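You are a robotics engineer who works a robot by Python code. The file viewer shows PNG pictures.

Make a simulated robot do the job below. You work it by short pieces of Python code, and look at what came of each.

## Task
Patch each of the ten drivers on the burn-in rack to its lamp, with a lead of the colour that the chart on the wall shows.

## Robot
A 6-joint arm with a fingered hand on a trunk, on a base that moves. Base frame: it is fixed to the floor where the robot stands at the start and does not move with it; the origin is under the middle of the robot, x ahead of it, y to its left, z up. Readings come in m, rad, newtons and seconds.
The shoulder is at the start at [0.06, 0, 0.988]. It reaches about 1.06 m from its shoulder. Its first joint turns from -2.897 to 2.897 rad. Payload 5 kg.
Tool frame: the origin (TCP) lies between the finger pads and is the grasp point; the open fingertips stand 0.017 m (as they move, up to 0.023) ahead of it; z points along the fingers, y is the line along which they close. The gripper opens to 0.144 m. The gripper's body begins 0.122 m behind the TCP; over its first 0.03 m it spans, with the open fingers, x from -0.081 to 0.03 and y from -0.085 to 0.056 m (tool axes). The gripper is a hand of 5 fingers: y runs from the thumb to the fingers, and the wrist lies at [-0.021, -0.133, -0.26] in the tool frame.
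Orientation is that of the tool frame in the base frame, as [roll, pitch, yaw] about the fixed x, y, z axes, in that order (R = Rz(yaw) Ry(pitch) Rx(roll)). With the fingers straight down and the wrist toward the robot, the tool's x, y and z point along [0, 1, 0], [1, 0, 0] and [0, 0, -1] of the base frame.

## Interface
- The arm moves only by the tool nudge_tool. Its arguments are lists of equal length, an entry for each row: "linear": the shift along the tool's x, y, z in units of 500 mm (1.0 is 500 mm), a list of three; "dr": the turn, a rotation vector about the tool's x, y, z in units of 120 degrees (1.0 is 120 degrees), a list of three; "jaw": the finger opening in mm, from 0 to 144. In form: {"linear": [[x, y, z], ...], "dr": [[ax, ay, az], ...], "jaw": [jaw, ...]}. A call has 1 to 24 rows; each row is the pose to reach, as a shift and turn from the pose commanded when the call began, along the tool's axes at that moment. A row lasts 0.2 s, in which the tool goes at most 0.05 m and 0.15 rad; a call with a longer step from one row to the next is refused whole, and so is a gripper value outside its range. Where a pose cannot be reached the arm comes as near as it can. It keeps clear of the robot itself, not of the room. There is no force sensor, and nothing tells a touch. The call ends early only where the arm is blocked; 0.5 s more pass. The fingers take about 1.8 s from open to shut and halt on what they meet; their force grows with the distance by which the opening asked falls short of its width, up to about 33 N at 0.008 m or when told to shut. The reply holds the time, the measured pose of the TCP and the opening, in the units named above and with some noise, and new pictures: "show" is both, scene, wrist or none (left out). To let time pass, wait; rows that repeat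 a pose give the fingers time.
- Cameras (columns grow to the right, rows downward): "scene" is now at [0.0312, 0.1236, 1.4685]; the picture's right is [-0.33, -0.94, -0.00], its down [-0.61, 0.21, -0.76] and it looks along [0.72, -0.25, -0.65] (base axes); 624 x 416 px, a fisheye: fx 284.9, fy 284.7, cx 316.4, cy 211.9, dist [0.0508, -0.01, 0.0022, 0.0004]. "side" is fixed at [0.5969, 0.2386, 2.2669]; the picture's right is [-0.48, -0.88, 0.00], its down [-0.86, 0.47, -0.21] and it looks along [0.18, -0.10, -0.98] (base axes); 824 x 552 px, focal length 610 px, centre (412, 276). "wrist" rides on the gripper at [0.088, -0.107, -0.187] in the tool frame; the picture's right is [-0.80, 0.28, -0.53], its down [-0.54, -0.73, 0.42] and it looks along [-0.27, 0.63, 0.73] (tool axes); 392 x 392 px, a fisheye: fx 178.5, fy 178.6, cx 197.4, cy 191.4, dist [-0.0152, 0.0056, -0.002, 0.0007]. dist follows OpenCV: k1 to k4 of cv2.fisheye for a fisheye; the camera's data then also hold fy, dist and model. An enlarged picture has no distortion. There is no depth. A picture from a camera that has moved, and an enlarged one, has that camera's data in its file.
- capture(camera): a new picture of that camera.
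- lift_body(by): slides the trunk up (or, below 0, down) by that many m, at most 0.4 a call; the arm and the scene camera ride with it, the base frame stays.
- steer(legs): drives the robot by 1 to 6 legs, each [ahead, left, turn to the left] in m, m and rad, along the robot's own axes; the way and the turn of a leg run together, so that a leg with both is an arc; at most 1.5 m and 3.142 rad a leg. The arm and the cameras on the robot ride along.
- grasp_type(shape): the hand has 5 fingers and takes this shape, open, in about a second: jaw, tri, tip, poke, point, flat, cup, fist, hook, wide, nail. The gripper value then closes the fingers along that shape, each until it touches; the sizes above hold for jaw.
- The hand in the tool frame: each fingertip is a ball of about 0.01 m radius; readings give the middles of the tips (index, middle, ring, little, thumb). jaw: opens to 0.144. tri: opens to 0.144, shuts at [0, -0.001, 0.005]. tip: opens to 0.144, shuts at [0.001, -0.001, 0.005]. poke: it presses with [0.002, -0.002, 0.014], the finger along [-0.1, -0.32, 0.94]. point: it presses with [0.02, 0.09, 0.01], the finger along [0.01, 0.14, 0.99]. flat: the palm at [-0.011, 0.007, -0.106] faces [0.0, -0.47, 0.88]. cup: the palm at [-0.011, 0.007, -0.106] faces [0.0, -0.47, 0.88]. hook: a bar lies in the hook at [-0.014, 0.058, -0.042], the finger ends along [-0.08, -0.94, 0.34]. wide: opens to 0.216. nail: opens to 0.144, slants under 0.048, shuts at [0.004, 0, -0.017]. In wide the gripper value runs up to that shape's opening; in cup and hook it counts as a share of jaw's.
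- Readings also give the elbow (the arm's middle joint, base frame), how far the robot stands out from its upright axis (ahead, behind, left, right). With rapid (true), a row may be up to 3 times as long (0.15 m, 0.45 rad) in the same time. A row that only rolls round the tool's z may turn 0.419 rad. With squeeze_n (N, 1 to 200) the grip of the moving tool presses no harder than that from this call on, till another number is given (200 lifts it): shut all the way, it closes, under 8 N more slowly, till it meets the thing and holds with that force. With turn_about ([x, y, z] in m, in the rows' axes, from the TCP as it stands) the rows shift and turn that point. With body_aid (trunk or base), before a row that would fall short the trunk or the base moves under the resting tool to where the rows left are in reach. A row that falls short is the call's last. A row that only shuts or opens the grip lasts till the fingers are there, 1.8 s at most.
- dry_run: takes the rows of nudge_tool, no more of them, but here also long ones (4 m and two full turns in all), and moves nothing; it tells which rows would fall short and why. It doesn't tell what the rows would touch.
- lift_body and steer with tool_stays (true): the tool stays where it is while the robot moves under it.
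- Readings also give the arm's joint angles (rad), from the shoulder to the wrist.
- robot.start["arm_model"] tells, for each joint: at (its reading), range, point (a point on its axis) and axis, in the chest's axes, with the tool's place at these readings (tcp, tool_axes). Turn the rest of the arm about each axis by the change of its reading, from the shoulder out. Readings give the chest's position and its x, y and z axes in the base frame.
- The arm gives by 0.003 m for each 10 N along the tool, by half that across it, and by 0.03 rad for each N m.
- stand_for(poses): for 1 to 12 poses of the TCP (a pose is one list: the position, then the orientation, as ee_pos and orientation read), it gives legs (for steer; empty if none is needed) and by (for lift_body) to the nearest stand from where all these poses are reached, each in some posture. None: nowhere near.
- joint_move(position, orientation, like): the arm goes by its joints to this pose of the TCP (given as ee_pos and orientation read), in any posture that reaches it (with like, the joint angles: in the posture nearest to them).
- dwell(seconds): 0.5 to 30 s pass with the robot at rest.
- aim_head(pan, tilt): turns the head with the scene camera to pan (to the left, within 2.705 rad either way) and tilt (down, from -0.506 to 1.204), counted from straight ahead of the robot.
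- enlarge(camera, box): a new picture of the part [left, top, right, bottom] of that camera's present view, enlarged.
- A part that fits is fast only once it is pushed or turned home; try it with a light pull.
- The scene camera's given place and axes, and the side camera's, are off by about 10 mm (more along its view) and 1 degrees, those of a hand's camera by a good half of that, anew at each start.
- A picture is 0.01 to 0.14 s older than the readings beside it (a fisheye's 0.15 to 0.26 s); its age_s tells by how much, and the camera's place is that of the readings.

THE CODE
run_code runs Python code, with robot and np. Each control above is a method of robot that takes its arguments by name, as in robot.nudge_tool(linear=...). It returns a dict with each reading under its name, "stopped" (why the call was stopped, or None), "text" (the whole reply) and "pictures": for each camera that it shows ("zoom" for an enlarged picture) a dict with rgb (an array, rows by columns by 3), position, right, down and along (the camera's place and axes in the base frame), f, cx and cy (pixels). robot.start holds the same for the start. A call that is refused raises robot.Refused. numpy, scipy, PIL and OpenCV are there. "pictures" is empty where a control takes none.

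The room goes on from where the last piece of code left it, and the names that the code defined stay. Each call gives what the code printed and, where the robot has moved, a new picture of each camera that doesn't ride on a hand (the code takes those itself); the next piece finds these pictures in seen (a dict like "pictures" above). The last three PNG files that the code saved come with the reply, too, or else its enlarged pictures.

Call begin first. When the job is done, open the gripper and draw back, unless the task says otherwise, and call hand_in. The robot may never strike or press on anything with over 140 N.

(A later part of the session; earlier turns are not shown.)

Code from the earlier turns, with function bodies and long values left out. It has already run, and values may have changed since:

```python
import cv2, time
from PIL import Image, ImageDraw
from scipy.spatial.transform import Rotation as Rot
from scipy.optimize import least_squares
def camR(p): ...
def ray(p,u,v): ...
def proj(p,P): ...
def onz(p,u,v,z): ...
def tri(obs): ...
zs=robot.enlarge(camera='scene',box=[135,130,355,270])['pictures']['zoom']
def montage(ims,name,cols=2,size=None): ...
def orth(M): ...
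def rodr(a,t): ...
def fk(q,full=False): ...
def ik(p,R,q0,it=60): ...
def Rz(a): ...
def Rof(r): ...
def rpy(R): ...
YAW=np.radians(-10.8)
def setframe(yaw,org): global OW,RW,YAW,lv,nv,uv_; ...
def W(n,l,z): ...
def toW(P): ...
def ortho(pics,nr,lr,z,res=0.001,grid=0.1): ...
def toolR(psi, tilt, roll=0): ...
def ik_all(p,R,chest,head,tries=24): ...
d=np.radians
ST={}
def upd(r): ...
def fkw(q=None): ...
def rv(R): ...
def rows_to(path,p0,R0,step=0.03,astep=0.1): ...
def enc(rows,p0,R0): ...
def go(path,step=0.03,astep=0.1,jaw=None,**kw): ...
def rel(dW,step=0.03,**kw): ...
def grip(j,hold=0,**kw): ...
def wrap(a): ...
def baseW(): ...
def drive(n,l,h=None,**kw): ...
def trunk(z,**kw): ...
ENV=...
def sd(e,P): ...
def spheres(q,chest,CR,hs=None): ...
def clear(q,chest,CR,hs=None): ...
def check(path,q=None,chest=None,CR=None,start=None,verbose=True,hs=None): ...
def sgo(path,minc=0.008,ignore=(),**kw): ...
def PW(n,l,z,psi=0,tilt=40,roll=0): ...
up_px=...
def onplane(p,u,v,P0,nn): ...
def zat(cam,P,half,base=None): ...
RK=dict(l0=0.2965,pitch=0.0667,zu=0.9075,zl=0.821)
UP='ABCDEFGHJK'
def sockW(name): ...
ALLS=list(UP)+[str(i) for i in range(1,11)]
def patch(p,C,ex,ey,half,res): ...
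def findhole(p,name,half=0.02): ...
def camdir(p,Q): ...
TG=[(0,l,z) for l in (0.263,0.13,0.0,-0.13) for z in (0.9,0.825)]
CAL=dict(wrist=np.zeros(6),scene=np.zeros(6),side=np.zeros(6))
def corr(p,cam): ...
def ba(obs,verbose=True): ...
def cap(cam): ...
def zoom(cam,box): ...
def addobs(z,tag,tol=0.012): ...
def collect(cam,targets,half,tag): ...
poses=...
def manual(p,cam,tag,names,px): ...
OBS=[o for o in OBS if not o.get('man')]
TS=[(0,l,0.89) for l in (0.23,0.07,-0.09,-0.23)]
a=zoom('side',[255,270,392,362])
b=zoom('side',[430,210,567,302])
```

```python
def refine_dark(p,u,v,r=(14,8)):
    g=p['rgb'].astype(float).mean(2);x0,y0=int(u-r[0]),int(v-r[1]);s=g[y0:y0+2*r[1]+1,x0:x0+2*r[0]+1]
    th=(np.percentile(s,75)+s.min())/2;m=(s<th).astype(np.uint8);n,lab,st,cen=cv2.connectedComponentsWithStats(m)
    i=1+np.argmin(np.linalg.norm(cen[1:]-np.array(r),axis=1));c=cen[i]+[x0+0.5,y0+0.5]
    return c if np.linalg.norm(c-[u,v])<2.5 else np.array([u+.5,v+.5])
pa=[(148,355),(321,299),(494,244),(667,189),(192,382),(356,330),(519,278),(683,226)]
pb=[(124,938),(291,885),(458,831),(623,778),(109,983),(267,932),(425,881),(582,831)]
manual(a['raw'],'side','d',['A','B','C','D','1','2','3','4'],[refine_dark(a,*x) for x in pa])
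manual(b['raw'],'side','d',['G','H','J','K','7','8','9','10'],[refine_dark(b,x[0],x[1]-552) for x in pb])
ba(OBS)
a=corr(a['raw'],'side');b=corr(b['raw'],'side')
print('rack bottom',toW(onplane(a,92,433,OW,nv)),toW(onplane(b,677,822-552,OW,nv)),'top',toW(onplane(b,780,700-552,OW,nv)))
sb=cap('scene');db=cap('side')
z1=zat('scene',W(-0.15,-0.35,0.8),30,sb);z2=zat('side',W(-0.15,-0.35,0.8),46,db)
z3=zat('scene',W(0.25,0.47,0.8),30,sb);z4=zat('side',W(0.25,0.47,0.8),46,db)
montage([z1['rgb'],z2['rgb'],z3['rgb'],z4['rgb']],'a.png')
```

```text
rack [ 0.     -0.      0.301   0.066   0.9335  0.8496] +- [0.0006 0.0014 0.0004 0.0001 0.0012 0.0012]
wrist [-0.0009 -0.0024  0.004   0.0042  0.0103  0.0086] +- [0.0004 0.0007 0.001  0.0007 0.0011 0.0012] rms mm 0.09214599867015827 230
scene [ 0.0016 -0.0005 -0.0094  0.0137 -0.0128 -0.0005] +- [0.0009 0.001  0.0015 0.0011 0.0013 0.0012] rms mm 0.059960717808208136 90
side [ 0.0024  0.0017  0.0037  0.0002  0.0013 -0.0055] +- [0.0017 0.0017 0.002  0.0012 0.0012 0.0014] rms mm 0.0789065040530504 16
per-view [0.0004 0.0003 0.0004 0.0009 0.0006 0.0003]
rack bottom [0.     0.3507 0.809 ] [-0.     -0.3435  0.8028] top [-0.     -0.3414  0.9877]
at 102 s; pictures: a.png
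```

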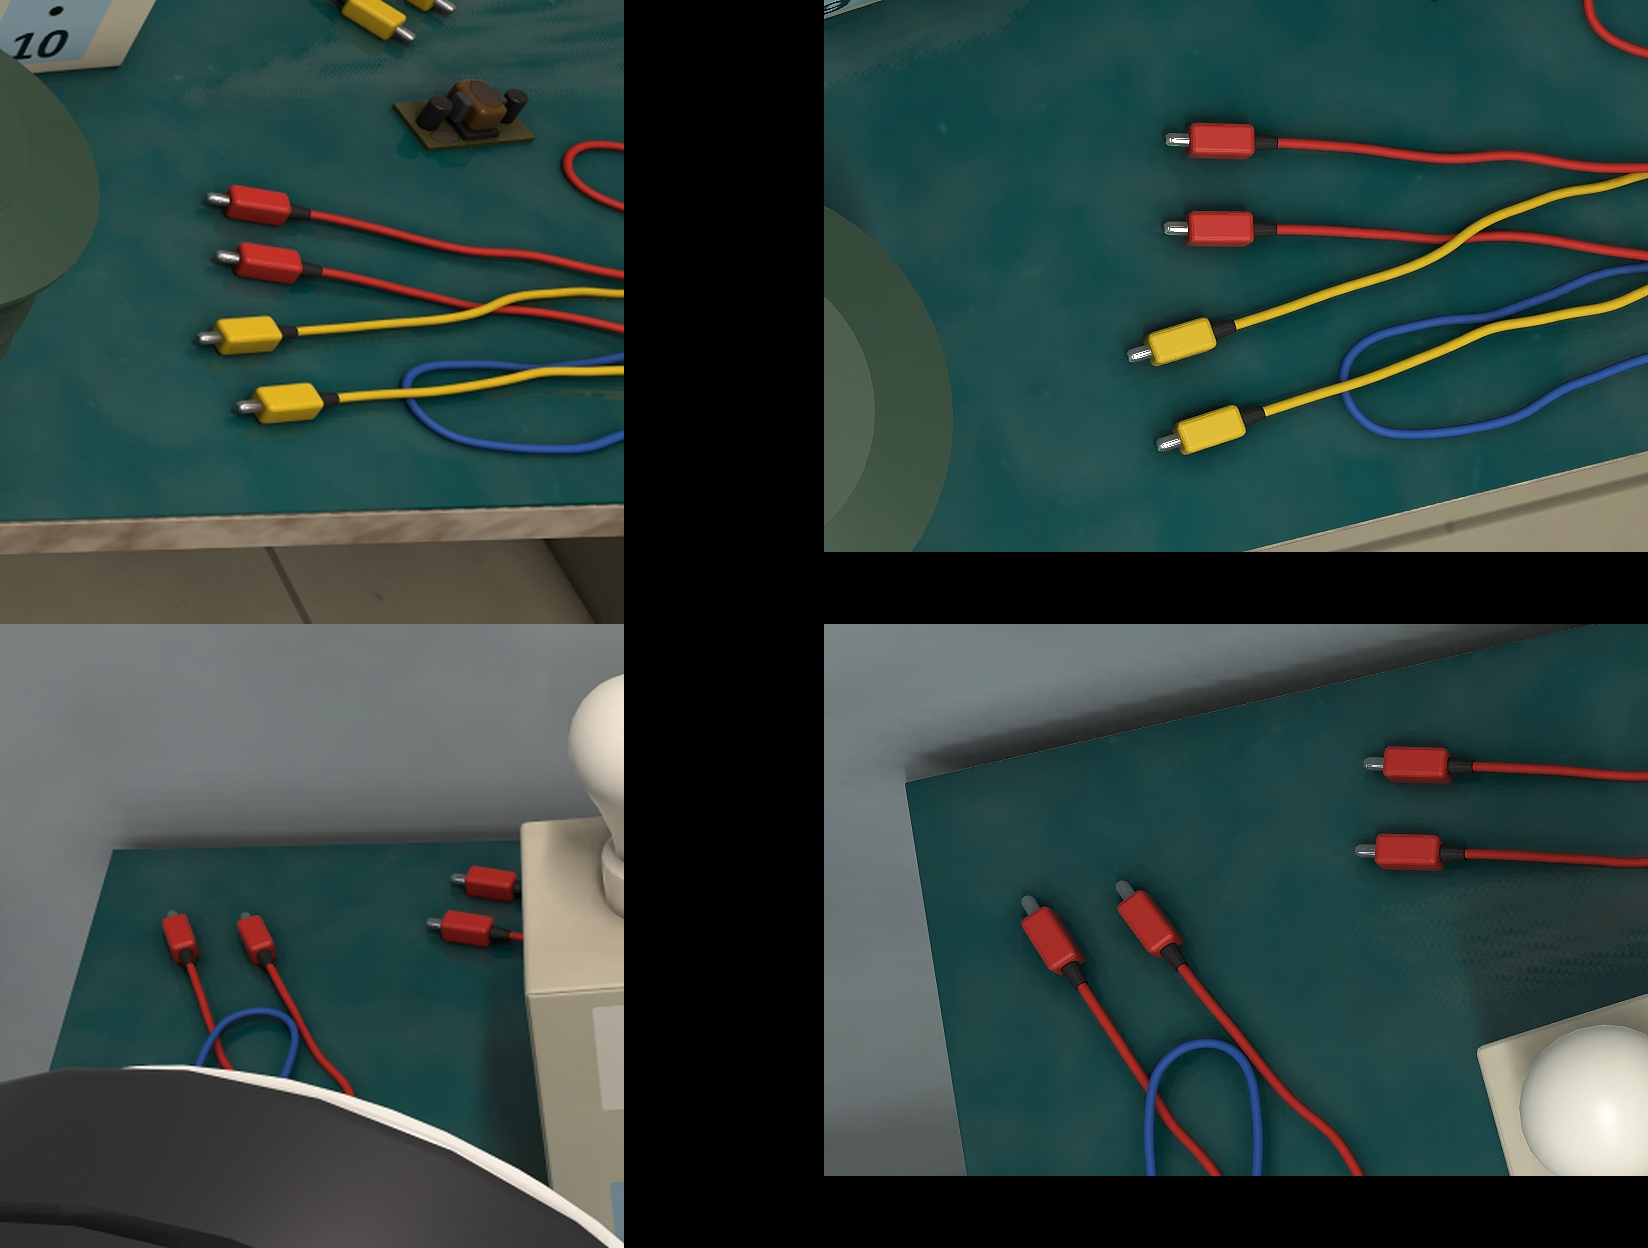

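```python
def T2(p1,a,p2,b):
    P,e=tri([(p1,*a),(p2,*b)]);return toW(P),round(e[0]*2000,2)
for n,x,y in [('relief end',(309,213.5),(1277-824,143.5)),('tip',(207,198.5),(1165-824,139.5)),('relief end',(322,272),(1276-824,230)),('tip',(217,256),(1164-824,228.5)),('relief',(297,331.5),(1235-824,326)),('tip',(198,339),(1128-824,356)),('relief',(338,398.5),(1264-824,413)),('tip',(237,408),(1157-824,446)),('ctr',(260,205),(1222-824,141)),('ctr',(270,263),(1221-824,229))]:
    print(n,T2(z1,x,z2,y))
for n,x,y in [('corner',(113,850-624),(905-824,783-624)),('relief',(191,964-624),(1082-824,985-624)),('relief',(271,964-624),(1182-824,967-624)),('relief',(510,936-624),(1465-824,854-624)),('tip',(427,924-624),(1355-824,850-624)),('rack back top',(521,824-624),(1478-824,1050-624))]:
    print(n,T2(z3,x,z4,y))
print(1.5/z2['f'])
c=toW(onz(z2,1222-824,141,0.81))
im,_=patch(z2,W(*c),-lv,-nv,0.03,0.0001)
c=toW(onz(z4,1408-824,852-624,0.81))
im2,_=patch(z4,W(*c),-lv,-nv,0.03,0.0001)
montage([im,im2],'a.png')
```

```text
relief end (array([-0.1063, -0.3836,  0.8056]), 2.3)
tip (array([-0.0905, -0.3418,  0.8036]), 2.65)
relief end (array([-0.1395, -0.3707,  0.8052]), 2.95)
tip (array([-0.1246, -0.3281,  0.8043]), 2.58)
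relief (array([-0.1707, -0.3406,  0.8058]), 2.61)
tip (array([-0.1684, -0.2959,  0.8037]), 2.16)
relief (array([-0.2069, -0.339 ,  0.8059]), 2.59)
tip (array([-0.2057, -0.294 ,  0.804 ]), 2.03)
ctr (array([-0.0986, -0.363 ,  0.8056]), 2.9)
ctr (array([-0.1321, -0.3496,  0.8054]), 2.57)
corner (array([0.3412, 0.587 , 0.7979]), 2.12)
relief (array([0.2323, 0.5347, 0.8066]), 1.98)
relief (array([0.2267, 0.494 , 0.8075]), 2.16)
relief (array([0.2377, 0.373 , 0.8047]), 2.53)
tip (array([0.2539, 0.4159, 0.8032]), 2.34)
rack back top (array([0.1091, 0.3526, 0.978 ]), 1.01)
0.00040972411909314397
at 102 s; pictures: a.png
```

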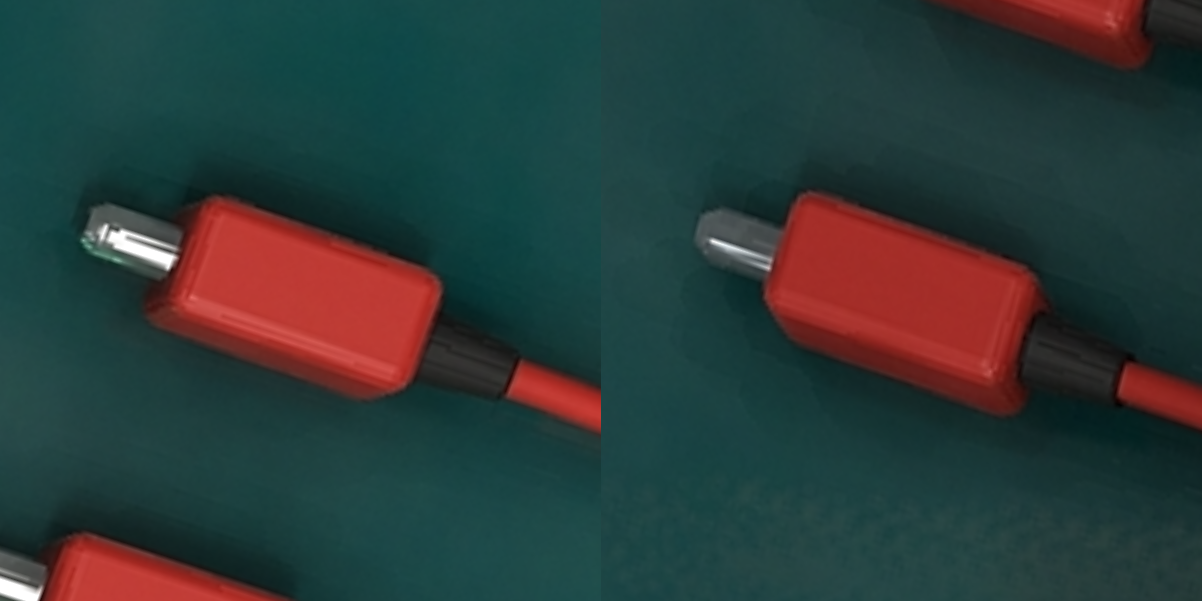

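```python
ZT=0.7995
DIM=np.array([0.0125,0.0065,0.0055]);RAD=0.0018;PIN=0.010
SG=np.array([[a,b,c] for a in(-1,1) for b in(-1,1) for c in(-1,1)],float)
def cscore(im,col):
    f=cv2.GaussianBlur(im,(0,0),1.0).astype(float);R,G,B=f[...,0],f[...,1],f[...,2]
    if col=='r': return ((R-np.maximum(G,B))>0.33*R)&(R>45)
    if col=='y': return ((np.minimum(R,G*1.15)-B)>0.48*R)&(R>60)&(G>0.55*R)&(R>0.9*G)
    if col=='b': return ((B-G)>0.27*B)&((B-R)>0.42*B)&(B>42)
def vview(p,C,half=0.032,res=0.00016,up=None):
    v=C-p['position'];v/=np.linalg.norm(v);R=camR(p)
    ex=R[:,0]-v*(R[:,0]@v);ex/=np.linalg.norm(ex);ey=np.cross(v,ex)
    im,_=patch(p,C,ex,ey,half,res);return dict(im=im,C=C.copy(),ex=ex,ey=ey,v=v,o=np.array(p['position']),res=res,k=im.shape[0]//2)
def vproj(V,P):
    D=(V['C']-V['o'])@V['v'];Q=P-V['o'];s=D/(Q@V['v']);return np.stack([(Q@V['ex'])*s,(Q@V['ey'])*s],-1)
def vpix(V,P): return vproj(V,P)/V['res']+V['k']
def edgepts(V,col,C,maxd=0.013):
    m=cscore(V['im'],col).astype(np.uint8)
    m=cv2.morphologyEx(m,cv2.MORPH_CLOSE,cv2.getStructuringElement(cv2.MORPH_ELLIPSE,(7,7)))
    k=int(0.0055/V['res'])|1
    core=cv2.morphologyEx(m,cv2.MORPH_OPEN,cv2.getStructuringElement(cv2.MORPH_ELLIPSE,(k,k)))
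    n,lab,st,cen=cv2.connectedComponentsWithStats(core)
    if n<2: return None
    c=vpix(V,C);dd=np.linalg.norm(cen[1:]-c,axis=1)*V['res'];i=1+dd.argmin()
    if dd.min()>maxd: return None
    k2=int(0.0025/V['res'])|1
    m=m&cv2.dilate((lab==i).astype(np.uint8),cv2.getStructuringElement(cv2.MORPH_ELLIPSE,(k2,k2)))
    cs,_=cv2.findContours(m,cv2.RETR_EXTERNAL,cv2.CHAIN_APPROX_NONE);c=max(cs,key=len)[:,0,:].astype(float)
    return (c[::3]-V['k'])*V['res']
def hulld(pts,cor):
    h=cor[cv2.convexHull((cor*1e4).astype(np.float32),returnPoints=False).ravel()]
    a=h;b=np.roll(h,-1,0);e=b-a;L=np.maximum((e**2).sum(1),1e-14)
    w=pts[:,None]-a[None];t=np.clip((w*e).sum(2)/L,0,1);dist=np.linalg.norm(w-t[...,None]*e,axis=2).min(1)
    cr=e[None,:,0]*w[...,1]-e[None,:,1]*w[...,0];ins=(cr>=0).all(1)|(cr<=0).all(1)
    return np.where(ins,-dist,dist)
def silres(V,C,R,dim=None,rad=None):
    dim=DIM if dim is None else dim;rad=RAD if rad is None else rad
    return hulld(V['pts'],vproj(V,C+(SG*(dim-rad))@R.T))-rad
def draw(V,C,R,txt=None,marks=()):
    im=np.ascontiguousarray((255*(V['im']/255.)**0.75).astype(np.uint8))
    if V.get('pts') is not None:
        for q in V['pts']/V['res']+V['k']: im[int(q[1]),int(q[0])]=(255,255,255)
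    if C is not None:
        sph=np.array([[np.cos(t),np.sin(t)] for t in np.linspace(0,6.28,16)])
        def outl(P,r,colr):
            c=vpix(V,P);h=cv2.convexHull((c[:,None]+sph[None]*r/V['res']).reshape(-1,2).astype(np.float32));cv2.polylines(im,[(h*16).astype(np.int32)],True,colr,1,cv2.LINE_AA,4)
        outl(C+(SG*(DIM-RAD))@R.T,RAD,(0,255,0));outl(np.array([C+R[:,0]*DIM[0],C+R[:,0]*(DIM[0]+PIN-0.0027)]),0.0027,(255,0,255))
    for P in marks:
        q=vpix(V,P);cv2.drawMarker(im,(int(round(q[0])),int(round(q[1]))),(0,255,255),cv2.MARKER_CROSS,12,1)
    if txt: cv2.putText(im,txt,(4,14),0,0.45,(255,255,255),1)
    return im
def flatR(psi): return RW@Rz(psi)
def fitflat(pics,col,n,l,psi,freez=False,maxd=0.02):
    C=W(n,l,ZT+DIM[2]);Vs=[]
    for p in pics:
        V=vview(p,C);V['pts']=edgepts(V,col,C,maxd);Vs.append(V)
    G=[V for V in Vs if V['pts'] is not None]
    if not G: return None,Vs
    V=G[0];m=V['pts'].mean(0);Q=V['C']+m[0]*V['ex']+m[1]*V['ey'];Q=V['o']+(Q-V['o'])*(C[2]-V['o'][2])/(Q[2]-V['o'][2]);n,l=toW(Q)[:2]
    def res(x): return np.r_[np.concatenate([silres(V,W(*x[:3]),flatR(x[3])) for V in G])/0.0003,(x[2]-ZT-DIM[2])/(0.003 if freez else 0.00002)]
    s=min((least_squares(res,[n,l,C[2],d(psi+o)],loss='cauchy',x_scale=[1e-3,1e-3,1e-3,.05]) for o in(0,-30,30)),key=lambda s:s.cost)
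    x=s.x.copy();x[3]=np.degrees(x[3]);x[3]=psi+(x[3]-psi+90)%180-90
    return np.r_[x,np.median(np.abs(s.fun))*0.3],Vs
def showflat(x,Vs): return [draw(V,W(*x[:3]) if x is not None else None,flatR(d(x[3])) if x is not None else None) for V in Vs]
db=cap('side');zd=zat('side',W(-0.14,0.5,ZT),46,db)
x1,V1=fitflat([zd],'b',-0.125,0.512,105);x2,V2=fitflat([zd],'b',-0.16,0.50,105);print(x1,x2)
r=upd(robot.grasp_type(shape='nail'));grip(30)
sgo([PW(-0.2,0.55,0.97,60,35),PW(x1[0]-0.01,x1[1],0.88,x1[3],40)])
upd(robot.dwell(seconds=0.5))
zw=zat('wrist',W(*x1[:3]),33)
x3,V3=fitflat([zw],'b',*x1[[0,1,3]]);x4,V4=fitflat([zw,zd],'b',*x1[[0,1,3]],freez=True);print(x3,x4)
montage(showflat(x1,V1)+showflat(x2,V2)+showflat(x3,V3)+[zw['rgb']],'a.png',cols=4)
print(ST['tips'])
```

```text
[ -0.1193   0.512    0.805  108.4647   0.0937] [ -0.1544   0.5003   0.805  108.6364   0.0895]
[ -0.1171   0.5121   0.805  104.4113   0.3016] [ -0.1198   0.5103   0.8107 108.4738   0.1432]
[[ 0.0028  0.025  -0.0157]
 [-0.0125 -0.0061 -0.0671]
 [-0.0366 -0.0103 -0.0776]
 [-0.0508 -0.0114 -0.0876]
 [ 0.0032 -0.0271 -0.0184]]
at 110 s; pictures: scene, side, a.png
```

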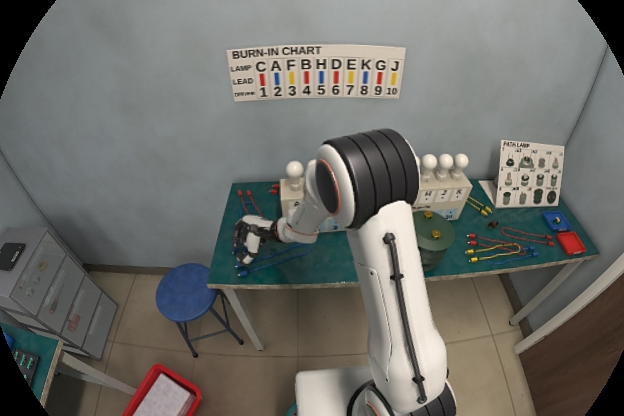

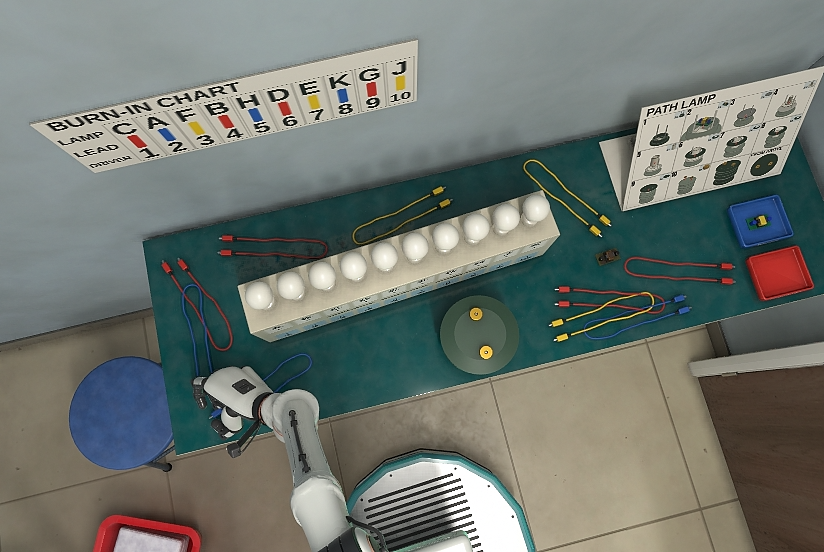

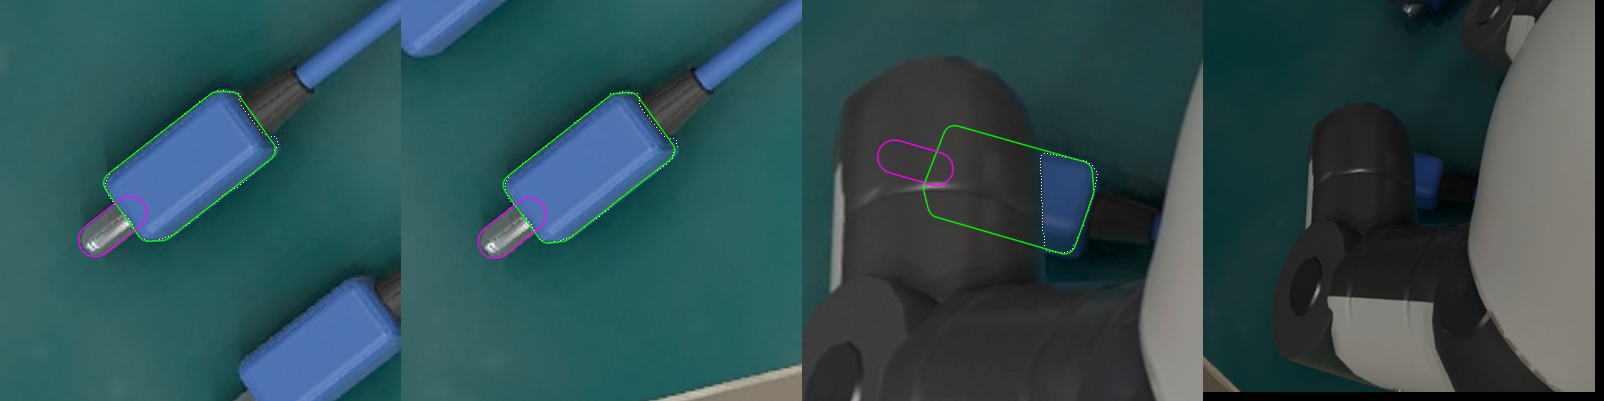

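```python
a_=np.array([np.cos(d(x1[3])),np.sin(d(x1[3]))])
sgo([PW(*(x1[:2]-0.045*a_),0.84,x1[3],40)])
upd(robot.dwell(seconds=0.5))
zw=zat('wrist',W(*x1[:3]),33)
x3,V3=fitflat([zw],'b',*x1[[0,1,3]]);x4,V4=fitflat([zw,zd],'b',*x1[[0,1,3]],freez=True);print(x3,x4)
def tipmid(): return (ST['tips'][0]+ST['tips'][4])/2
Cm=ST['p']+ST['R']@tipmid()
wz=zat('wrist',Cm,33);upd(robot.aim_head(pan=0.5,tilt=0.85));sz=zat('scene',Cm,30);dz=zat('side',Cm,46)
tp=[ST['p']+ST['R']@ST['tips'][i] for i in (0,4)]
montage(showflat(x3,V3)+[draw(vview(p,Cm,0.05,0.00025),None,None,marks=tp) for p in (wz,sz,dz)],'a.png',cols=4)
```

```text
[ -0.1179   0.5142   0.805  109.1023   0.2334] [ -0.1199   0.51     0.812  108.6111   0.1071]
at 113 s; pictures: scene, side, a.png
```

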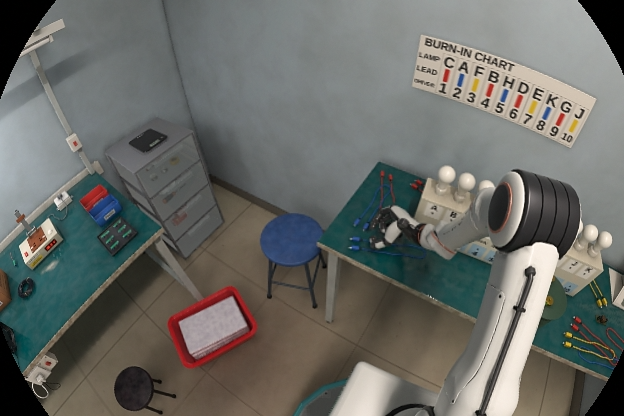

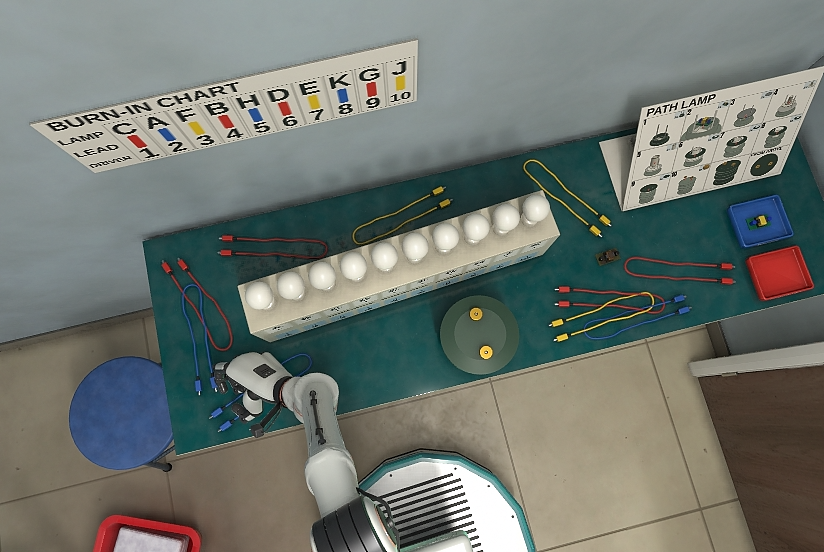

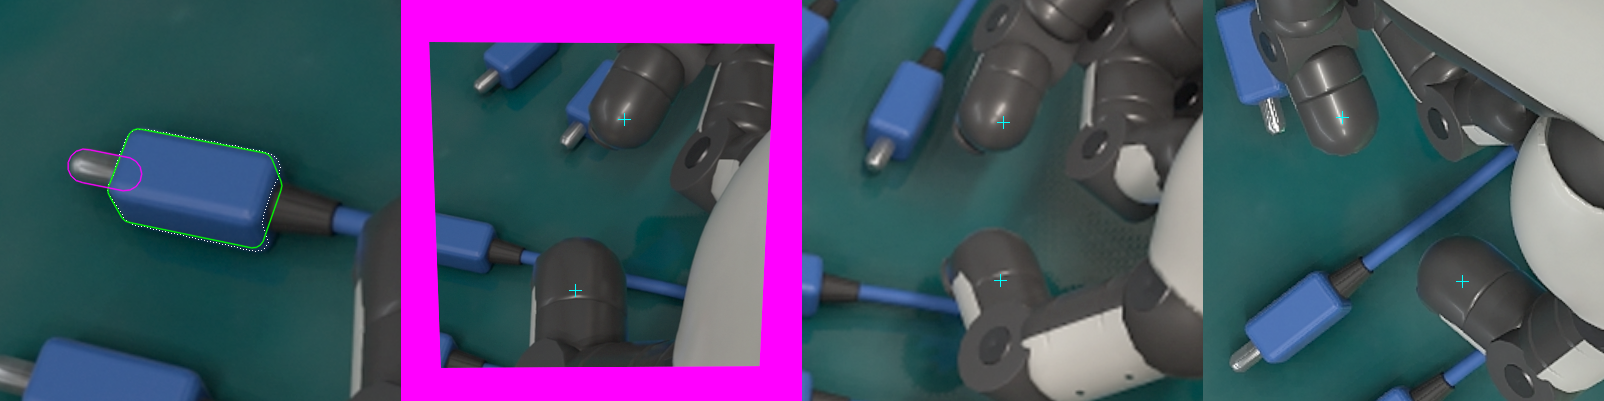

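```python
GP=np.array([0.0037,-0.0005,-0.0168])
def GW(n,l,z,psi=0,tilt=40,roll=0):
    R=toolR(d(psi),d(tilt),d(roll));return (W(n,l,z)-R@GP,R)
def gpos(): return toW(ST['p']+ST['R']@GP)
x5,V5=fitflat([zat('wrist',W(*x2[:3]),33)],'b',*x2[[0,1,3]]);print(x2,x5)
xg=x2.copy();xg[:2]+=[0.0007,0.0011]
a_=np.array([np.cos(d(xg[3])),np.sin(d(xg[3]))]);g=xg[:2]-0.003*a_
grip(21)
sgo([GW(*g,ZT+0.03,xg[3],40)],ignore=('table',))
sgo([GW(*g,ZT+0.016,xg[3],40)],ignore=('table',),step=0.01)
print(gpos(),g,ST['tips'][[0,4]])
for k in range(5):
    rel([0,0,-0.002]);print(k,gpos(),toW(fkw()[0]+fkw()[1]@GP)[2],ST['tips'][[0,4]].ravel(),ST['r']['orientation'])
Cm=ST['p']+ST['R']@GP
def views(Cm,half=0.04,res=0.0002,cams=('wrist','scene','side'),C=None,R=None,marks=()):
    ps=[zat(c,Cm,dict(wrist=36,scene=35,side=46)[c]) for c in cams]
    return ps,[draw(vview(p,Cm,half,res),C,R,marks=marks) for p in ps]
ps,ims=views(Cm);montage(ims,'a.png',cols=3)
```

```text
[ -0.1544   0.5003   0.805  108.6364   0.0895] [ -0.1545   0.5021   0.805  108.7981   0.2431]
[-0.1524  0.4985  0.8193] [-0.1527  0.4986] [[ 0.0046  0.019  -0.0174]
 [ 0.0033 -0.0219 -0.0184]]
0 [-0.1522  0.4986  0.8196] 0.8212289540668312 [ 0.0039  0.0191 -0.0172  0.0033 -0.0219 -0.0184] [3.121, -0.697, 1.737]
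1 [-0.1527  0.499   0.821 ] 0.8218874633724007 [ 0.0042  0.0195 -0.0159  0.0033 -0.0219 -0.0184] [3.113, -0.696, 1.743]
2 [-0.1524  0.4992  0.8207] 0.8213333547449095 [ 0.0035  0.0187 -0.0175  0.0033 -0.0219 -0.0184] [3.107, -0.696, 1.748]
3 [-0.1523  0.5004  0.8201] 0.8223398940262561 [ 0.0035  0.0187 -0.0175  0.0033 -0.0219 -0.0184] [3.096, -0.693, 1.755]
4 [-0.1524  0.5     0.82  ] 0.8219719225245571 [ 0.0035  0.0187 -0.0175  0.0033 -0.0219 -0.0184] [3.089, -0.692, 1.761]
at 119 s; pictures: scene, side, a.png
```

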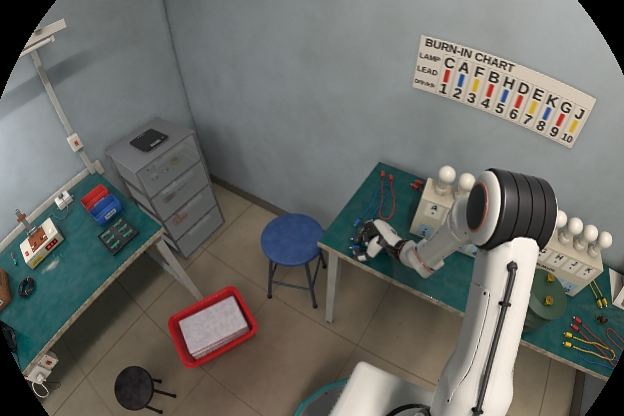

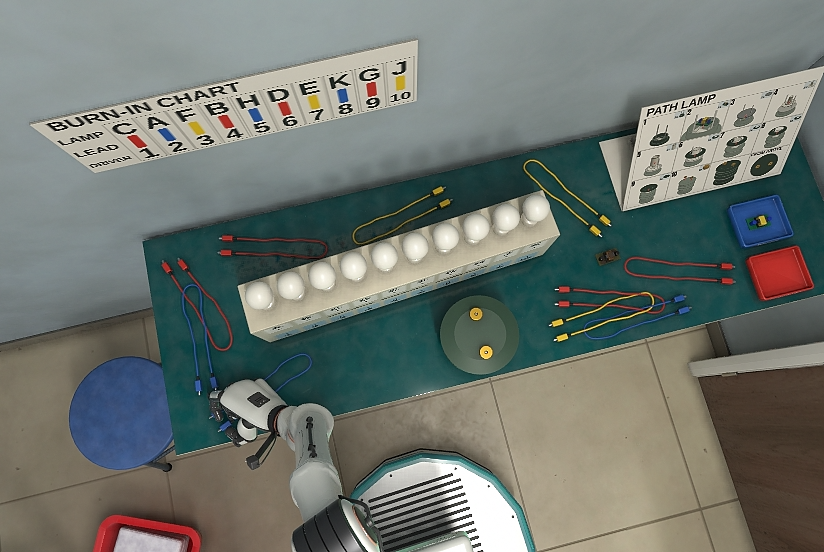

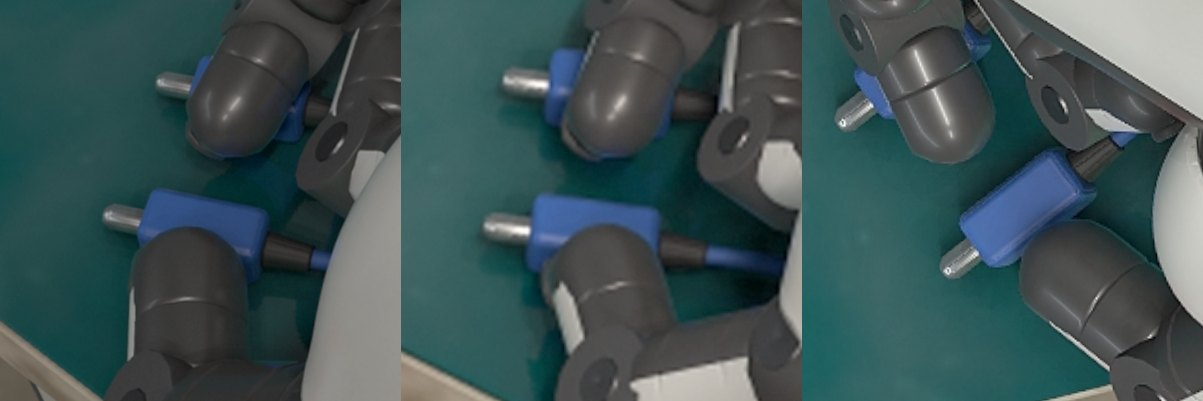

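```python
Rc=toolR(d(xg[3]),d(40))
def relR(dW,R,step=0.03,**kw):
    # shift without turning, in the axes of the commanded orientation R
    dd=RW@np.array(dW,float);n=int(max(1,np.ceil(np.linalg.norm(dd)/step)))
    lin=[(R.T@dd*k/n/0.5).tolist() for k in range(1,n+1)]
    return upd(robot.nudge_tool(linear=lin,dr=[[0,0,0]]*n,jaw=[ST['jaw']]*n,**kw))
relR([0,0,0.04],Rc);print(gpos(),ST['r']['orientation'])
sgo([GW(-0.15,0.2,ZT+0.05,xg[3],40),GW(-0.15,0.2,ZT+0.026,xg[3],40)],ignore=('table',))
z0=gpos()[2];R0=ST['R'].copy();print(z0)
for k in range(1,12):
    relR([0,0,-0.002],Rc);e=gpos()[2]-(z0-0.002*k);print(k,gpos().round(4),round(e,4),rv(R0.T@ST['R']).round(3),ST['tips'][[0,4]].ravel())
    if e>0.003: break
relR([0,0,0.03],Rc)
```

```text
[-0.1537  0.4984  0.8463] [3.141, -0.696, 1.721]
ik True jump 0.07 lim [2.5  1.33 0.42 1.4  1.79 1.21] j6 -0.76 {'table': (0.011, 'h16'), 'lamp': (-0.015, 'fore')}
Traceback (most recent call last):
  File "code23", line 9, in <module>
    sgo([GW(-0.15,0.2,ZT+0.05,xg[3],40),GW(-0.15,0.2,ZT+0.026,xg[3],40)],ignore=('table',))
    ~~~^^^^^^^^^^^^^^^^^^^^^^^^^^^^^^^^^^^^^^^^^^^^^^^^^^^^^^^^^^^^^^^^^^^^^^^^^^^^^^^^^^^^
  File "code13", line 48, in sgo
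    check(path);raise RuntimeError('unsafe path %s'%bad)
                ^^^^^^^^^^^^^^^^^^^^^^^^^^^^^^^^^^^^^^^^
RuntimeError: unsafe path {'lamp': (-0.015, 'fore')}
at 120 s; pictures: scene, side
```

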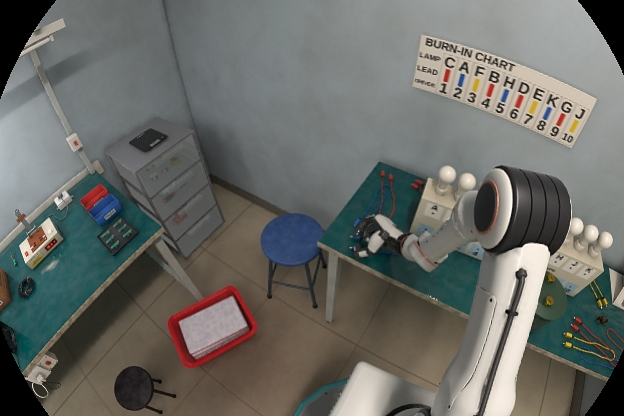

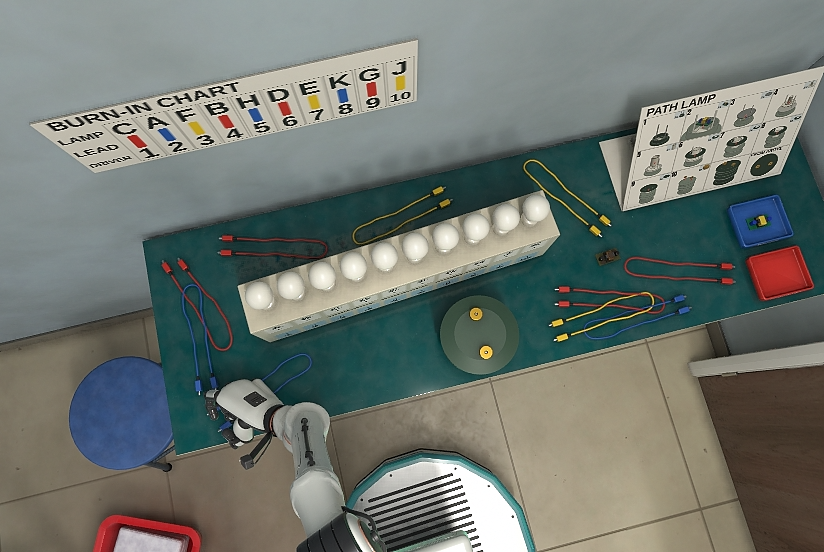

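```python
def probe(n,l,psi,tilt,roll=0,z=0.026,thr=0.002):
    Rc=toolR(d(psi),d(tilt),d(roll))
    sgo([GW(n,l,ZT+0.045,psi,tilt,roll),GW(n,l,ZT+z,psi,tilt,roll)],ignore=('table',))
    zz=lambda:(gpos()[2]+toW(fkw()[0]+fkw()[1]@GP)[2])/2
    z0=zz();R0=ST['R'].copy()
    for k in range(1,14):
        relR([0,0,-0.002],Rc);e=zz()-(z0-0.002*k)
        if e>thr: break
    relR([0,0,-0.002],Rc);e=zz()-(z0-0.002*(k+1))
    print(tilt,roll,'height',round(gpos()[2]-ZT,4),round(zz()-ZT,4),'defl',round(e,4),'rot',rv(R0.T@ST['R']).round(3),ST['tips'][[0,4]].ravel())
    ps,ims=views(ST['p']+ST['R']@[-0.02,0,-0.04],0.08,0.0004,cams=('scene',))
    relR([0,0,0.03],Rc);return ims
sgo([GW(-0.15,0.2,ZT+0.06,60,40)])
upd(robot.aim_head(pan=0.0,tilt=0.85))
ims=[]
for t in (40,32,20,0): ims+=probe(-0.12,0.18,70,t)
montage(ims,'a.png',cols=4)
```

```text
40 0 height 0.016 0.0157 defl 0.0042 rot [-0.009 -0.028 -0.005] [ 0.0031  0.0223 -0.0146  0.0033 -0.0219 -0.0184]
32 0 height 0.011 0.0116 defl 0.0051 rot [-0.001 -0.    -0.002] [ 0.0047  0.0196 -0.0153  0.0038 -0.0224 -0.0187]
20 0 height 0.0115 0.0118 defl 0.0041 rot [-0.002 -0.     0.   ] [ 0.0043  0.021  -0.0166  0.0042 -0.0222 -0.0184]
0 0 height 0.0109 0.0111 defl 0.0047 rot [-0.006 -0.004 -0.   ] [ 0.0042  0.0208 -0.0164  0.0033 -0.0215 -0.0181]
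at 151 s; pictures: scene, side, a.png
```

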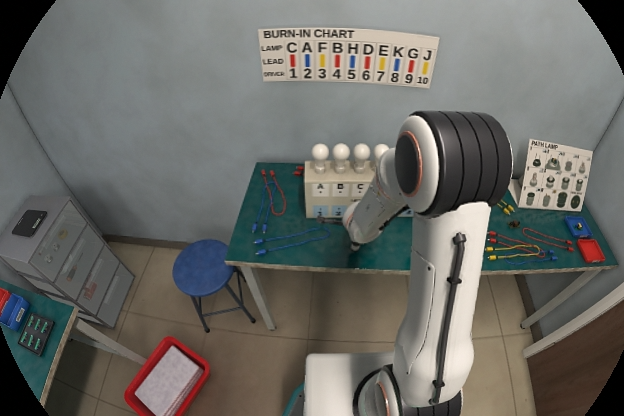

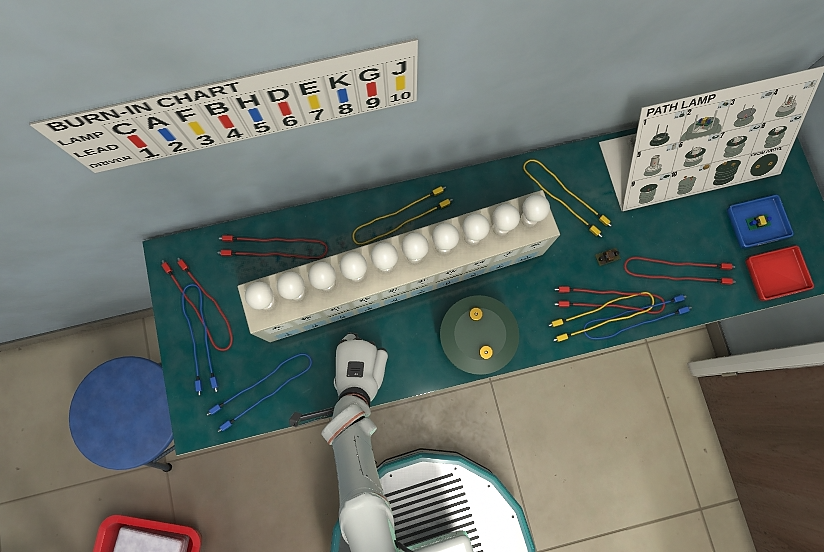

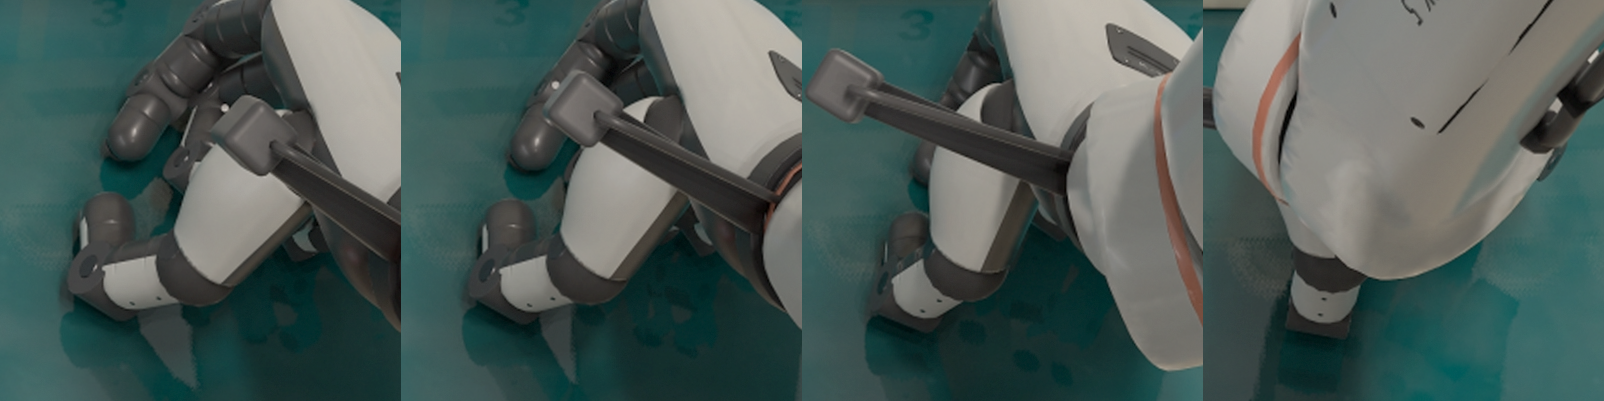

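```python
TILT=30
sgo([GW(-0.13,0.2,ZT+0.08,90,30)])
zd=zat('side',W(-0.14,0.5,ZT),46)
x1,V1=fitflat([zd],'b',-0.125,0.512,105);x2,V2=fitflat([zd],'b',-0.16,0.50,105);print(x1,x2)
xg=x2.copy();xg[:2]+=[0.0003,0.001]
a_=np.array([np.cos(d(xg[3])),np.sin(d(xg[3]))]);left_=np.array([-a_[1],a_[0]])
g=xg[:2]-0.003*a_+0.001*left_
Rc=toolR(d(xg[3]),d(TILT))
sgo([GW(*(g-0.022*a_),ZT+0.06,xg[3],TILT),GW(*(g-0.022*a_),ZT+0.025,xg[3],TILT)],ignore=('table',))
sgo([GW(*(g-0.022*a_),ZT+0.0125,xg[3],TILT)],ignore=('table',),step=0.006)
print(gpos()-[0,0,ZT],rv(Rc.T@ST['R']))
relR([*(0.022*a_),0],Rc,step=0.005)
print(gpos()-[0,0,ZT],g,rv(Rc.T@ST['R']),ST['tips'][[0,4]])
upd(robot.aim_head(pan=0.5,tilt=0.85))
ps,ims=views(ST['p']+ST['R']@GP);montage(ims,'a.png',cols=3)
```

```text
ik True jump 0.65 lim [2.62 1.64 0.25 1.63 2.18 1.41] j6 -0.2 {'table': (0.032, 'h0')}
Traceback (most recent call last):
  File "code25", line 3, in <module>
    sgo([GW(-0.13,0.2,ZT+0.08,90,30)])
    ~~~^^^^^^^^^^^^^^^^^^^^^^^^^^^^^^^
  File "code13", line 48, in sgo
    check(path);raise RuntimeError('unsafe path %s'%bad)
                ^^^^^^^^^^^^^^^^^^^^^^^^^^^^^^^^^^^^^^^^
RuntimeError: unsafe path {}
at 151 s; pictures: none, as the robot has not moved
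```

```python
sgo([GW(-0.13,0.2,ZT+0.07,60,25),GW(-0.13,0.2,ZT+0.08,90,35)])
zd=zat('side',W(-0.14,0.5,ZT),46)
x1,V1=fitflat([zd],'b',-0.125,0.512,105);x2,V2=fitflat([zd],'b',-0.16,0.50,105);print(x1,x2)
xg=x2.copy();xg[:2]+=[0.0003,0.001]
a_=np.array([np.cos(d(xg[3])),np.sin(d(xg[3]))]);left_=np.array([-a_[1],a_[0]])
g=xg[:2]-0.003*a_+0.001*left_
Rc=toolR(d(xg[3]),d(TILT))
sgo([GW(*(g-0.022*a_),ZT+0.06,xg[3],TILT),GW(*(g-0.022*a_),ZT+0.025,xg[3],TILT)],ignore=('table',))
sgo([GW(*(g-0.022*a_),ZT+0.0125,xg[3],TILT)],ignore=('table',),step=0.006)
print(gpos()-[0,0,ZT],rv(Rc.T@ST['R']))
relR([*(0.022*a_),0],Rc,step=0.005)
print(gpos()-[0,0,ZT],g,rv(Rc.T@ST['R']),ST['tips'][[0,4]])
upd(robot.aim_head(pan=0.5,tilt=0.85))
ps,ims=views(ST['p']+ST['R']@GP);montage(ims,'a.png',cols=3)
```

```text
[ -0.1108   0.5149   0.805  107.0827   0.0994] [ -0.1544   0.5003   0.805  108.7277   0.0818]
[-0.1464  0.4756  0.0129] [0.0048 0.0004 0.0013]
[-0.1541  0.4962  0.0124] [-0.1541  0.4982] [0.0048 0.0004 0.0013] [[ 0.0033  0.0206 -0.0166]
 [ 0.0041 -0.0217 -0.0176]]
at 161 s; pictures: scene, side, a.png
```

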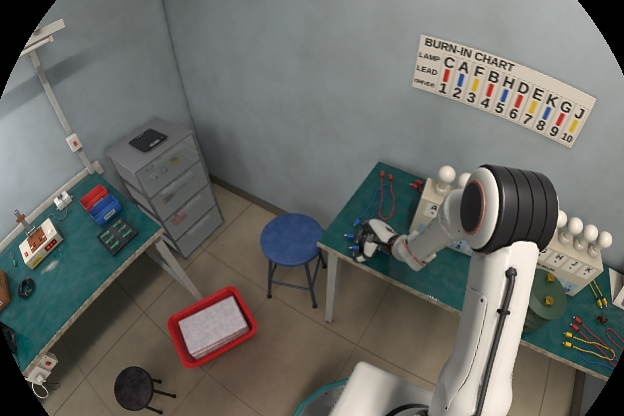

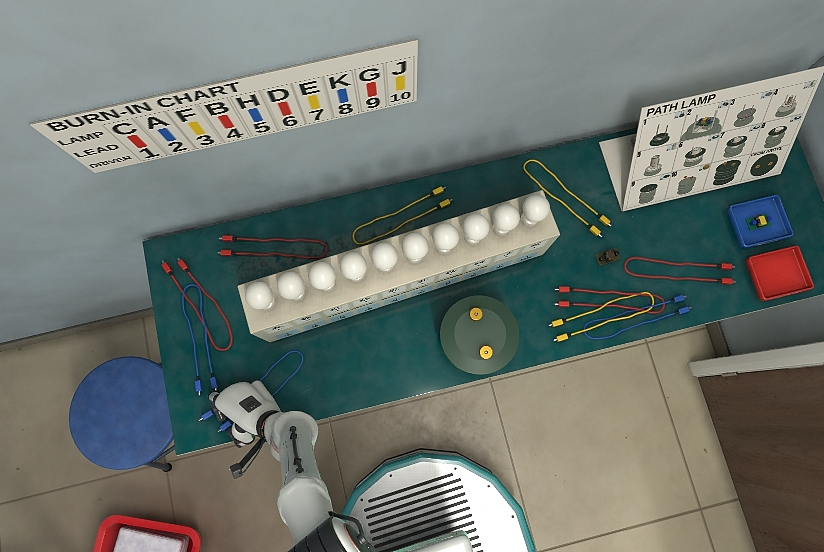

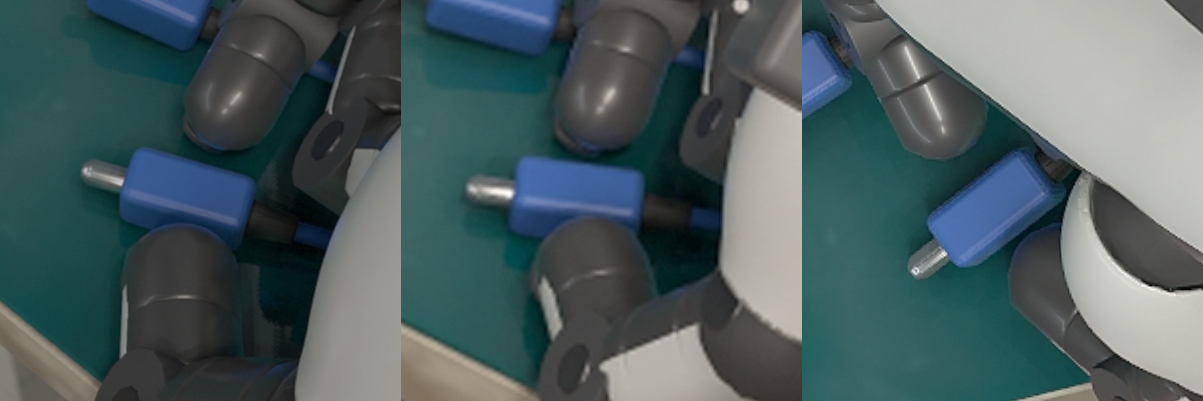

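```python
relR([*(0.001*a_),-0.003],Rc);print(gpos()-[0,0,ZT])
grip(0,squeeze_n=8);print(ST['gap'],ST['tips'][[0,4]])
ps,ims=views(ST['p']+ST['R']@GP)
relR([0,0,0.032],Rc,step=0.008);print(gpos()-[0,0,ZT],ST['gap'],ST['tips'][[0,4]])
ps,ims2=views(ST['p']+ST['R']@GP);montage(ims+ims2,'a.png',cols=3)
```

```text
[-0.1528  0.4973  0.0104]
0.0123 [[ 0.0051  0.015  -0.0161]
 [ 0.0026 -0.0169 -0.0177]]
[-0.1549  0.4972  0.042 ] 0.0076 [[ 0.0032  0.0142 -0.0153]
 [ 0.0026 -0.0169 -0.0177]]
at 165 s; pictures: scene, side, a.png
```

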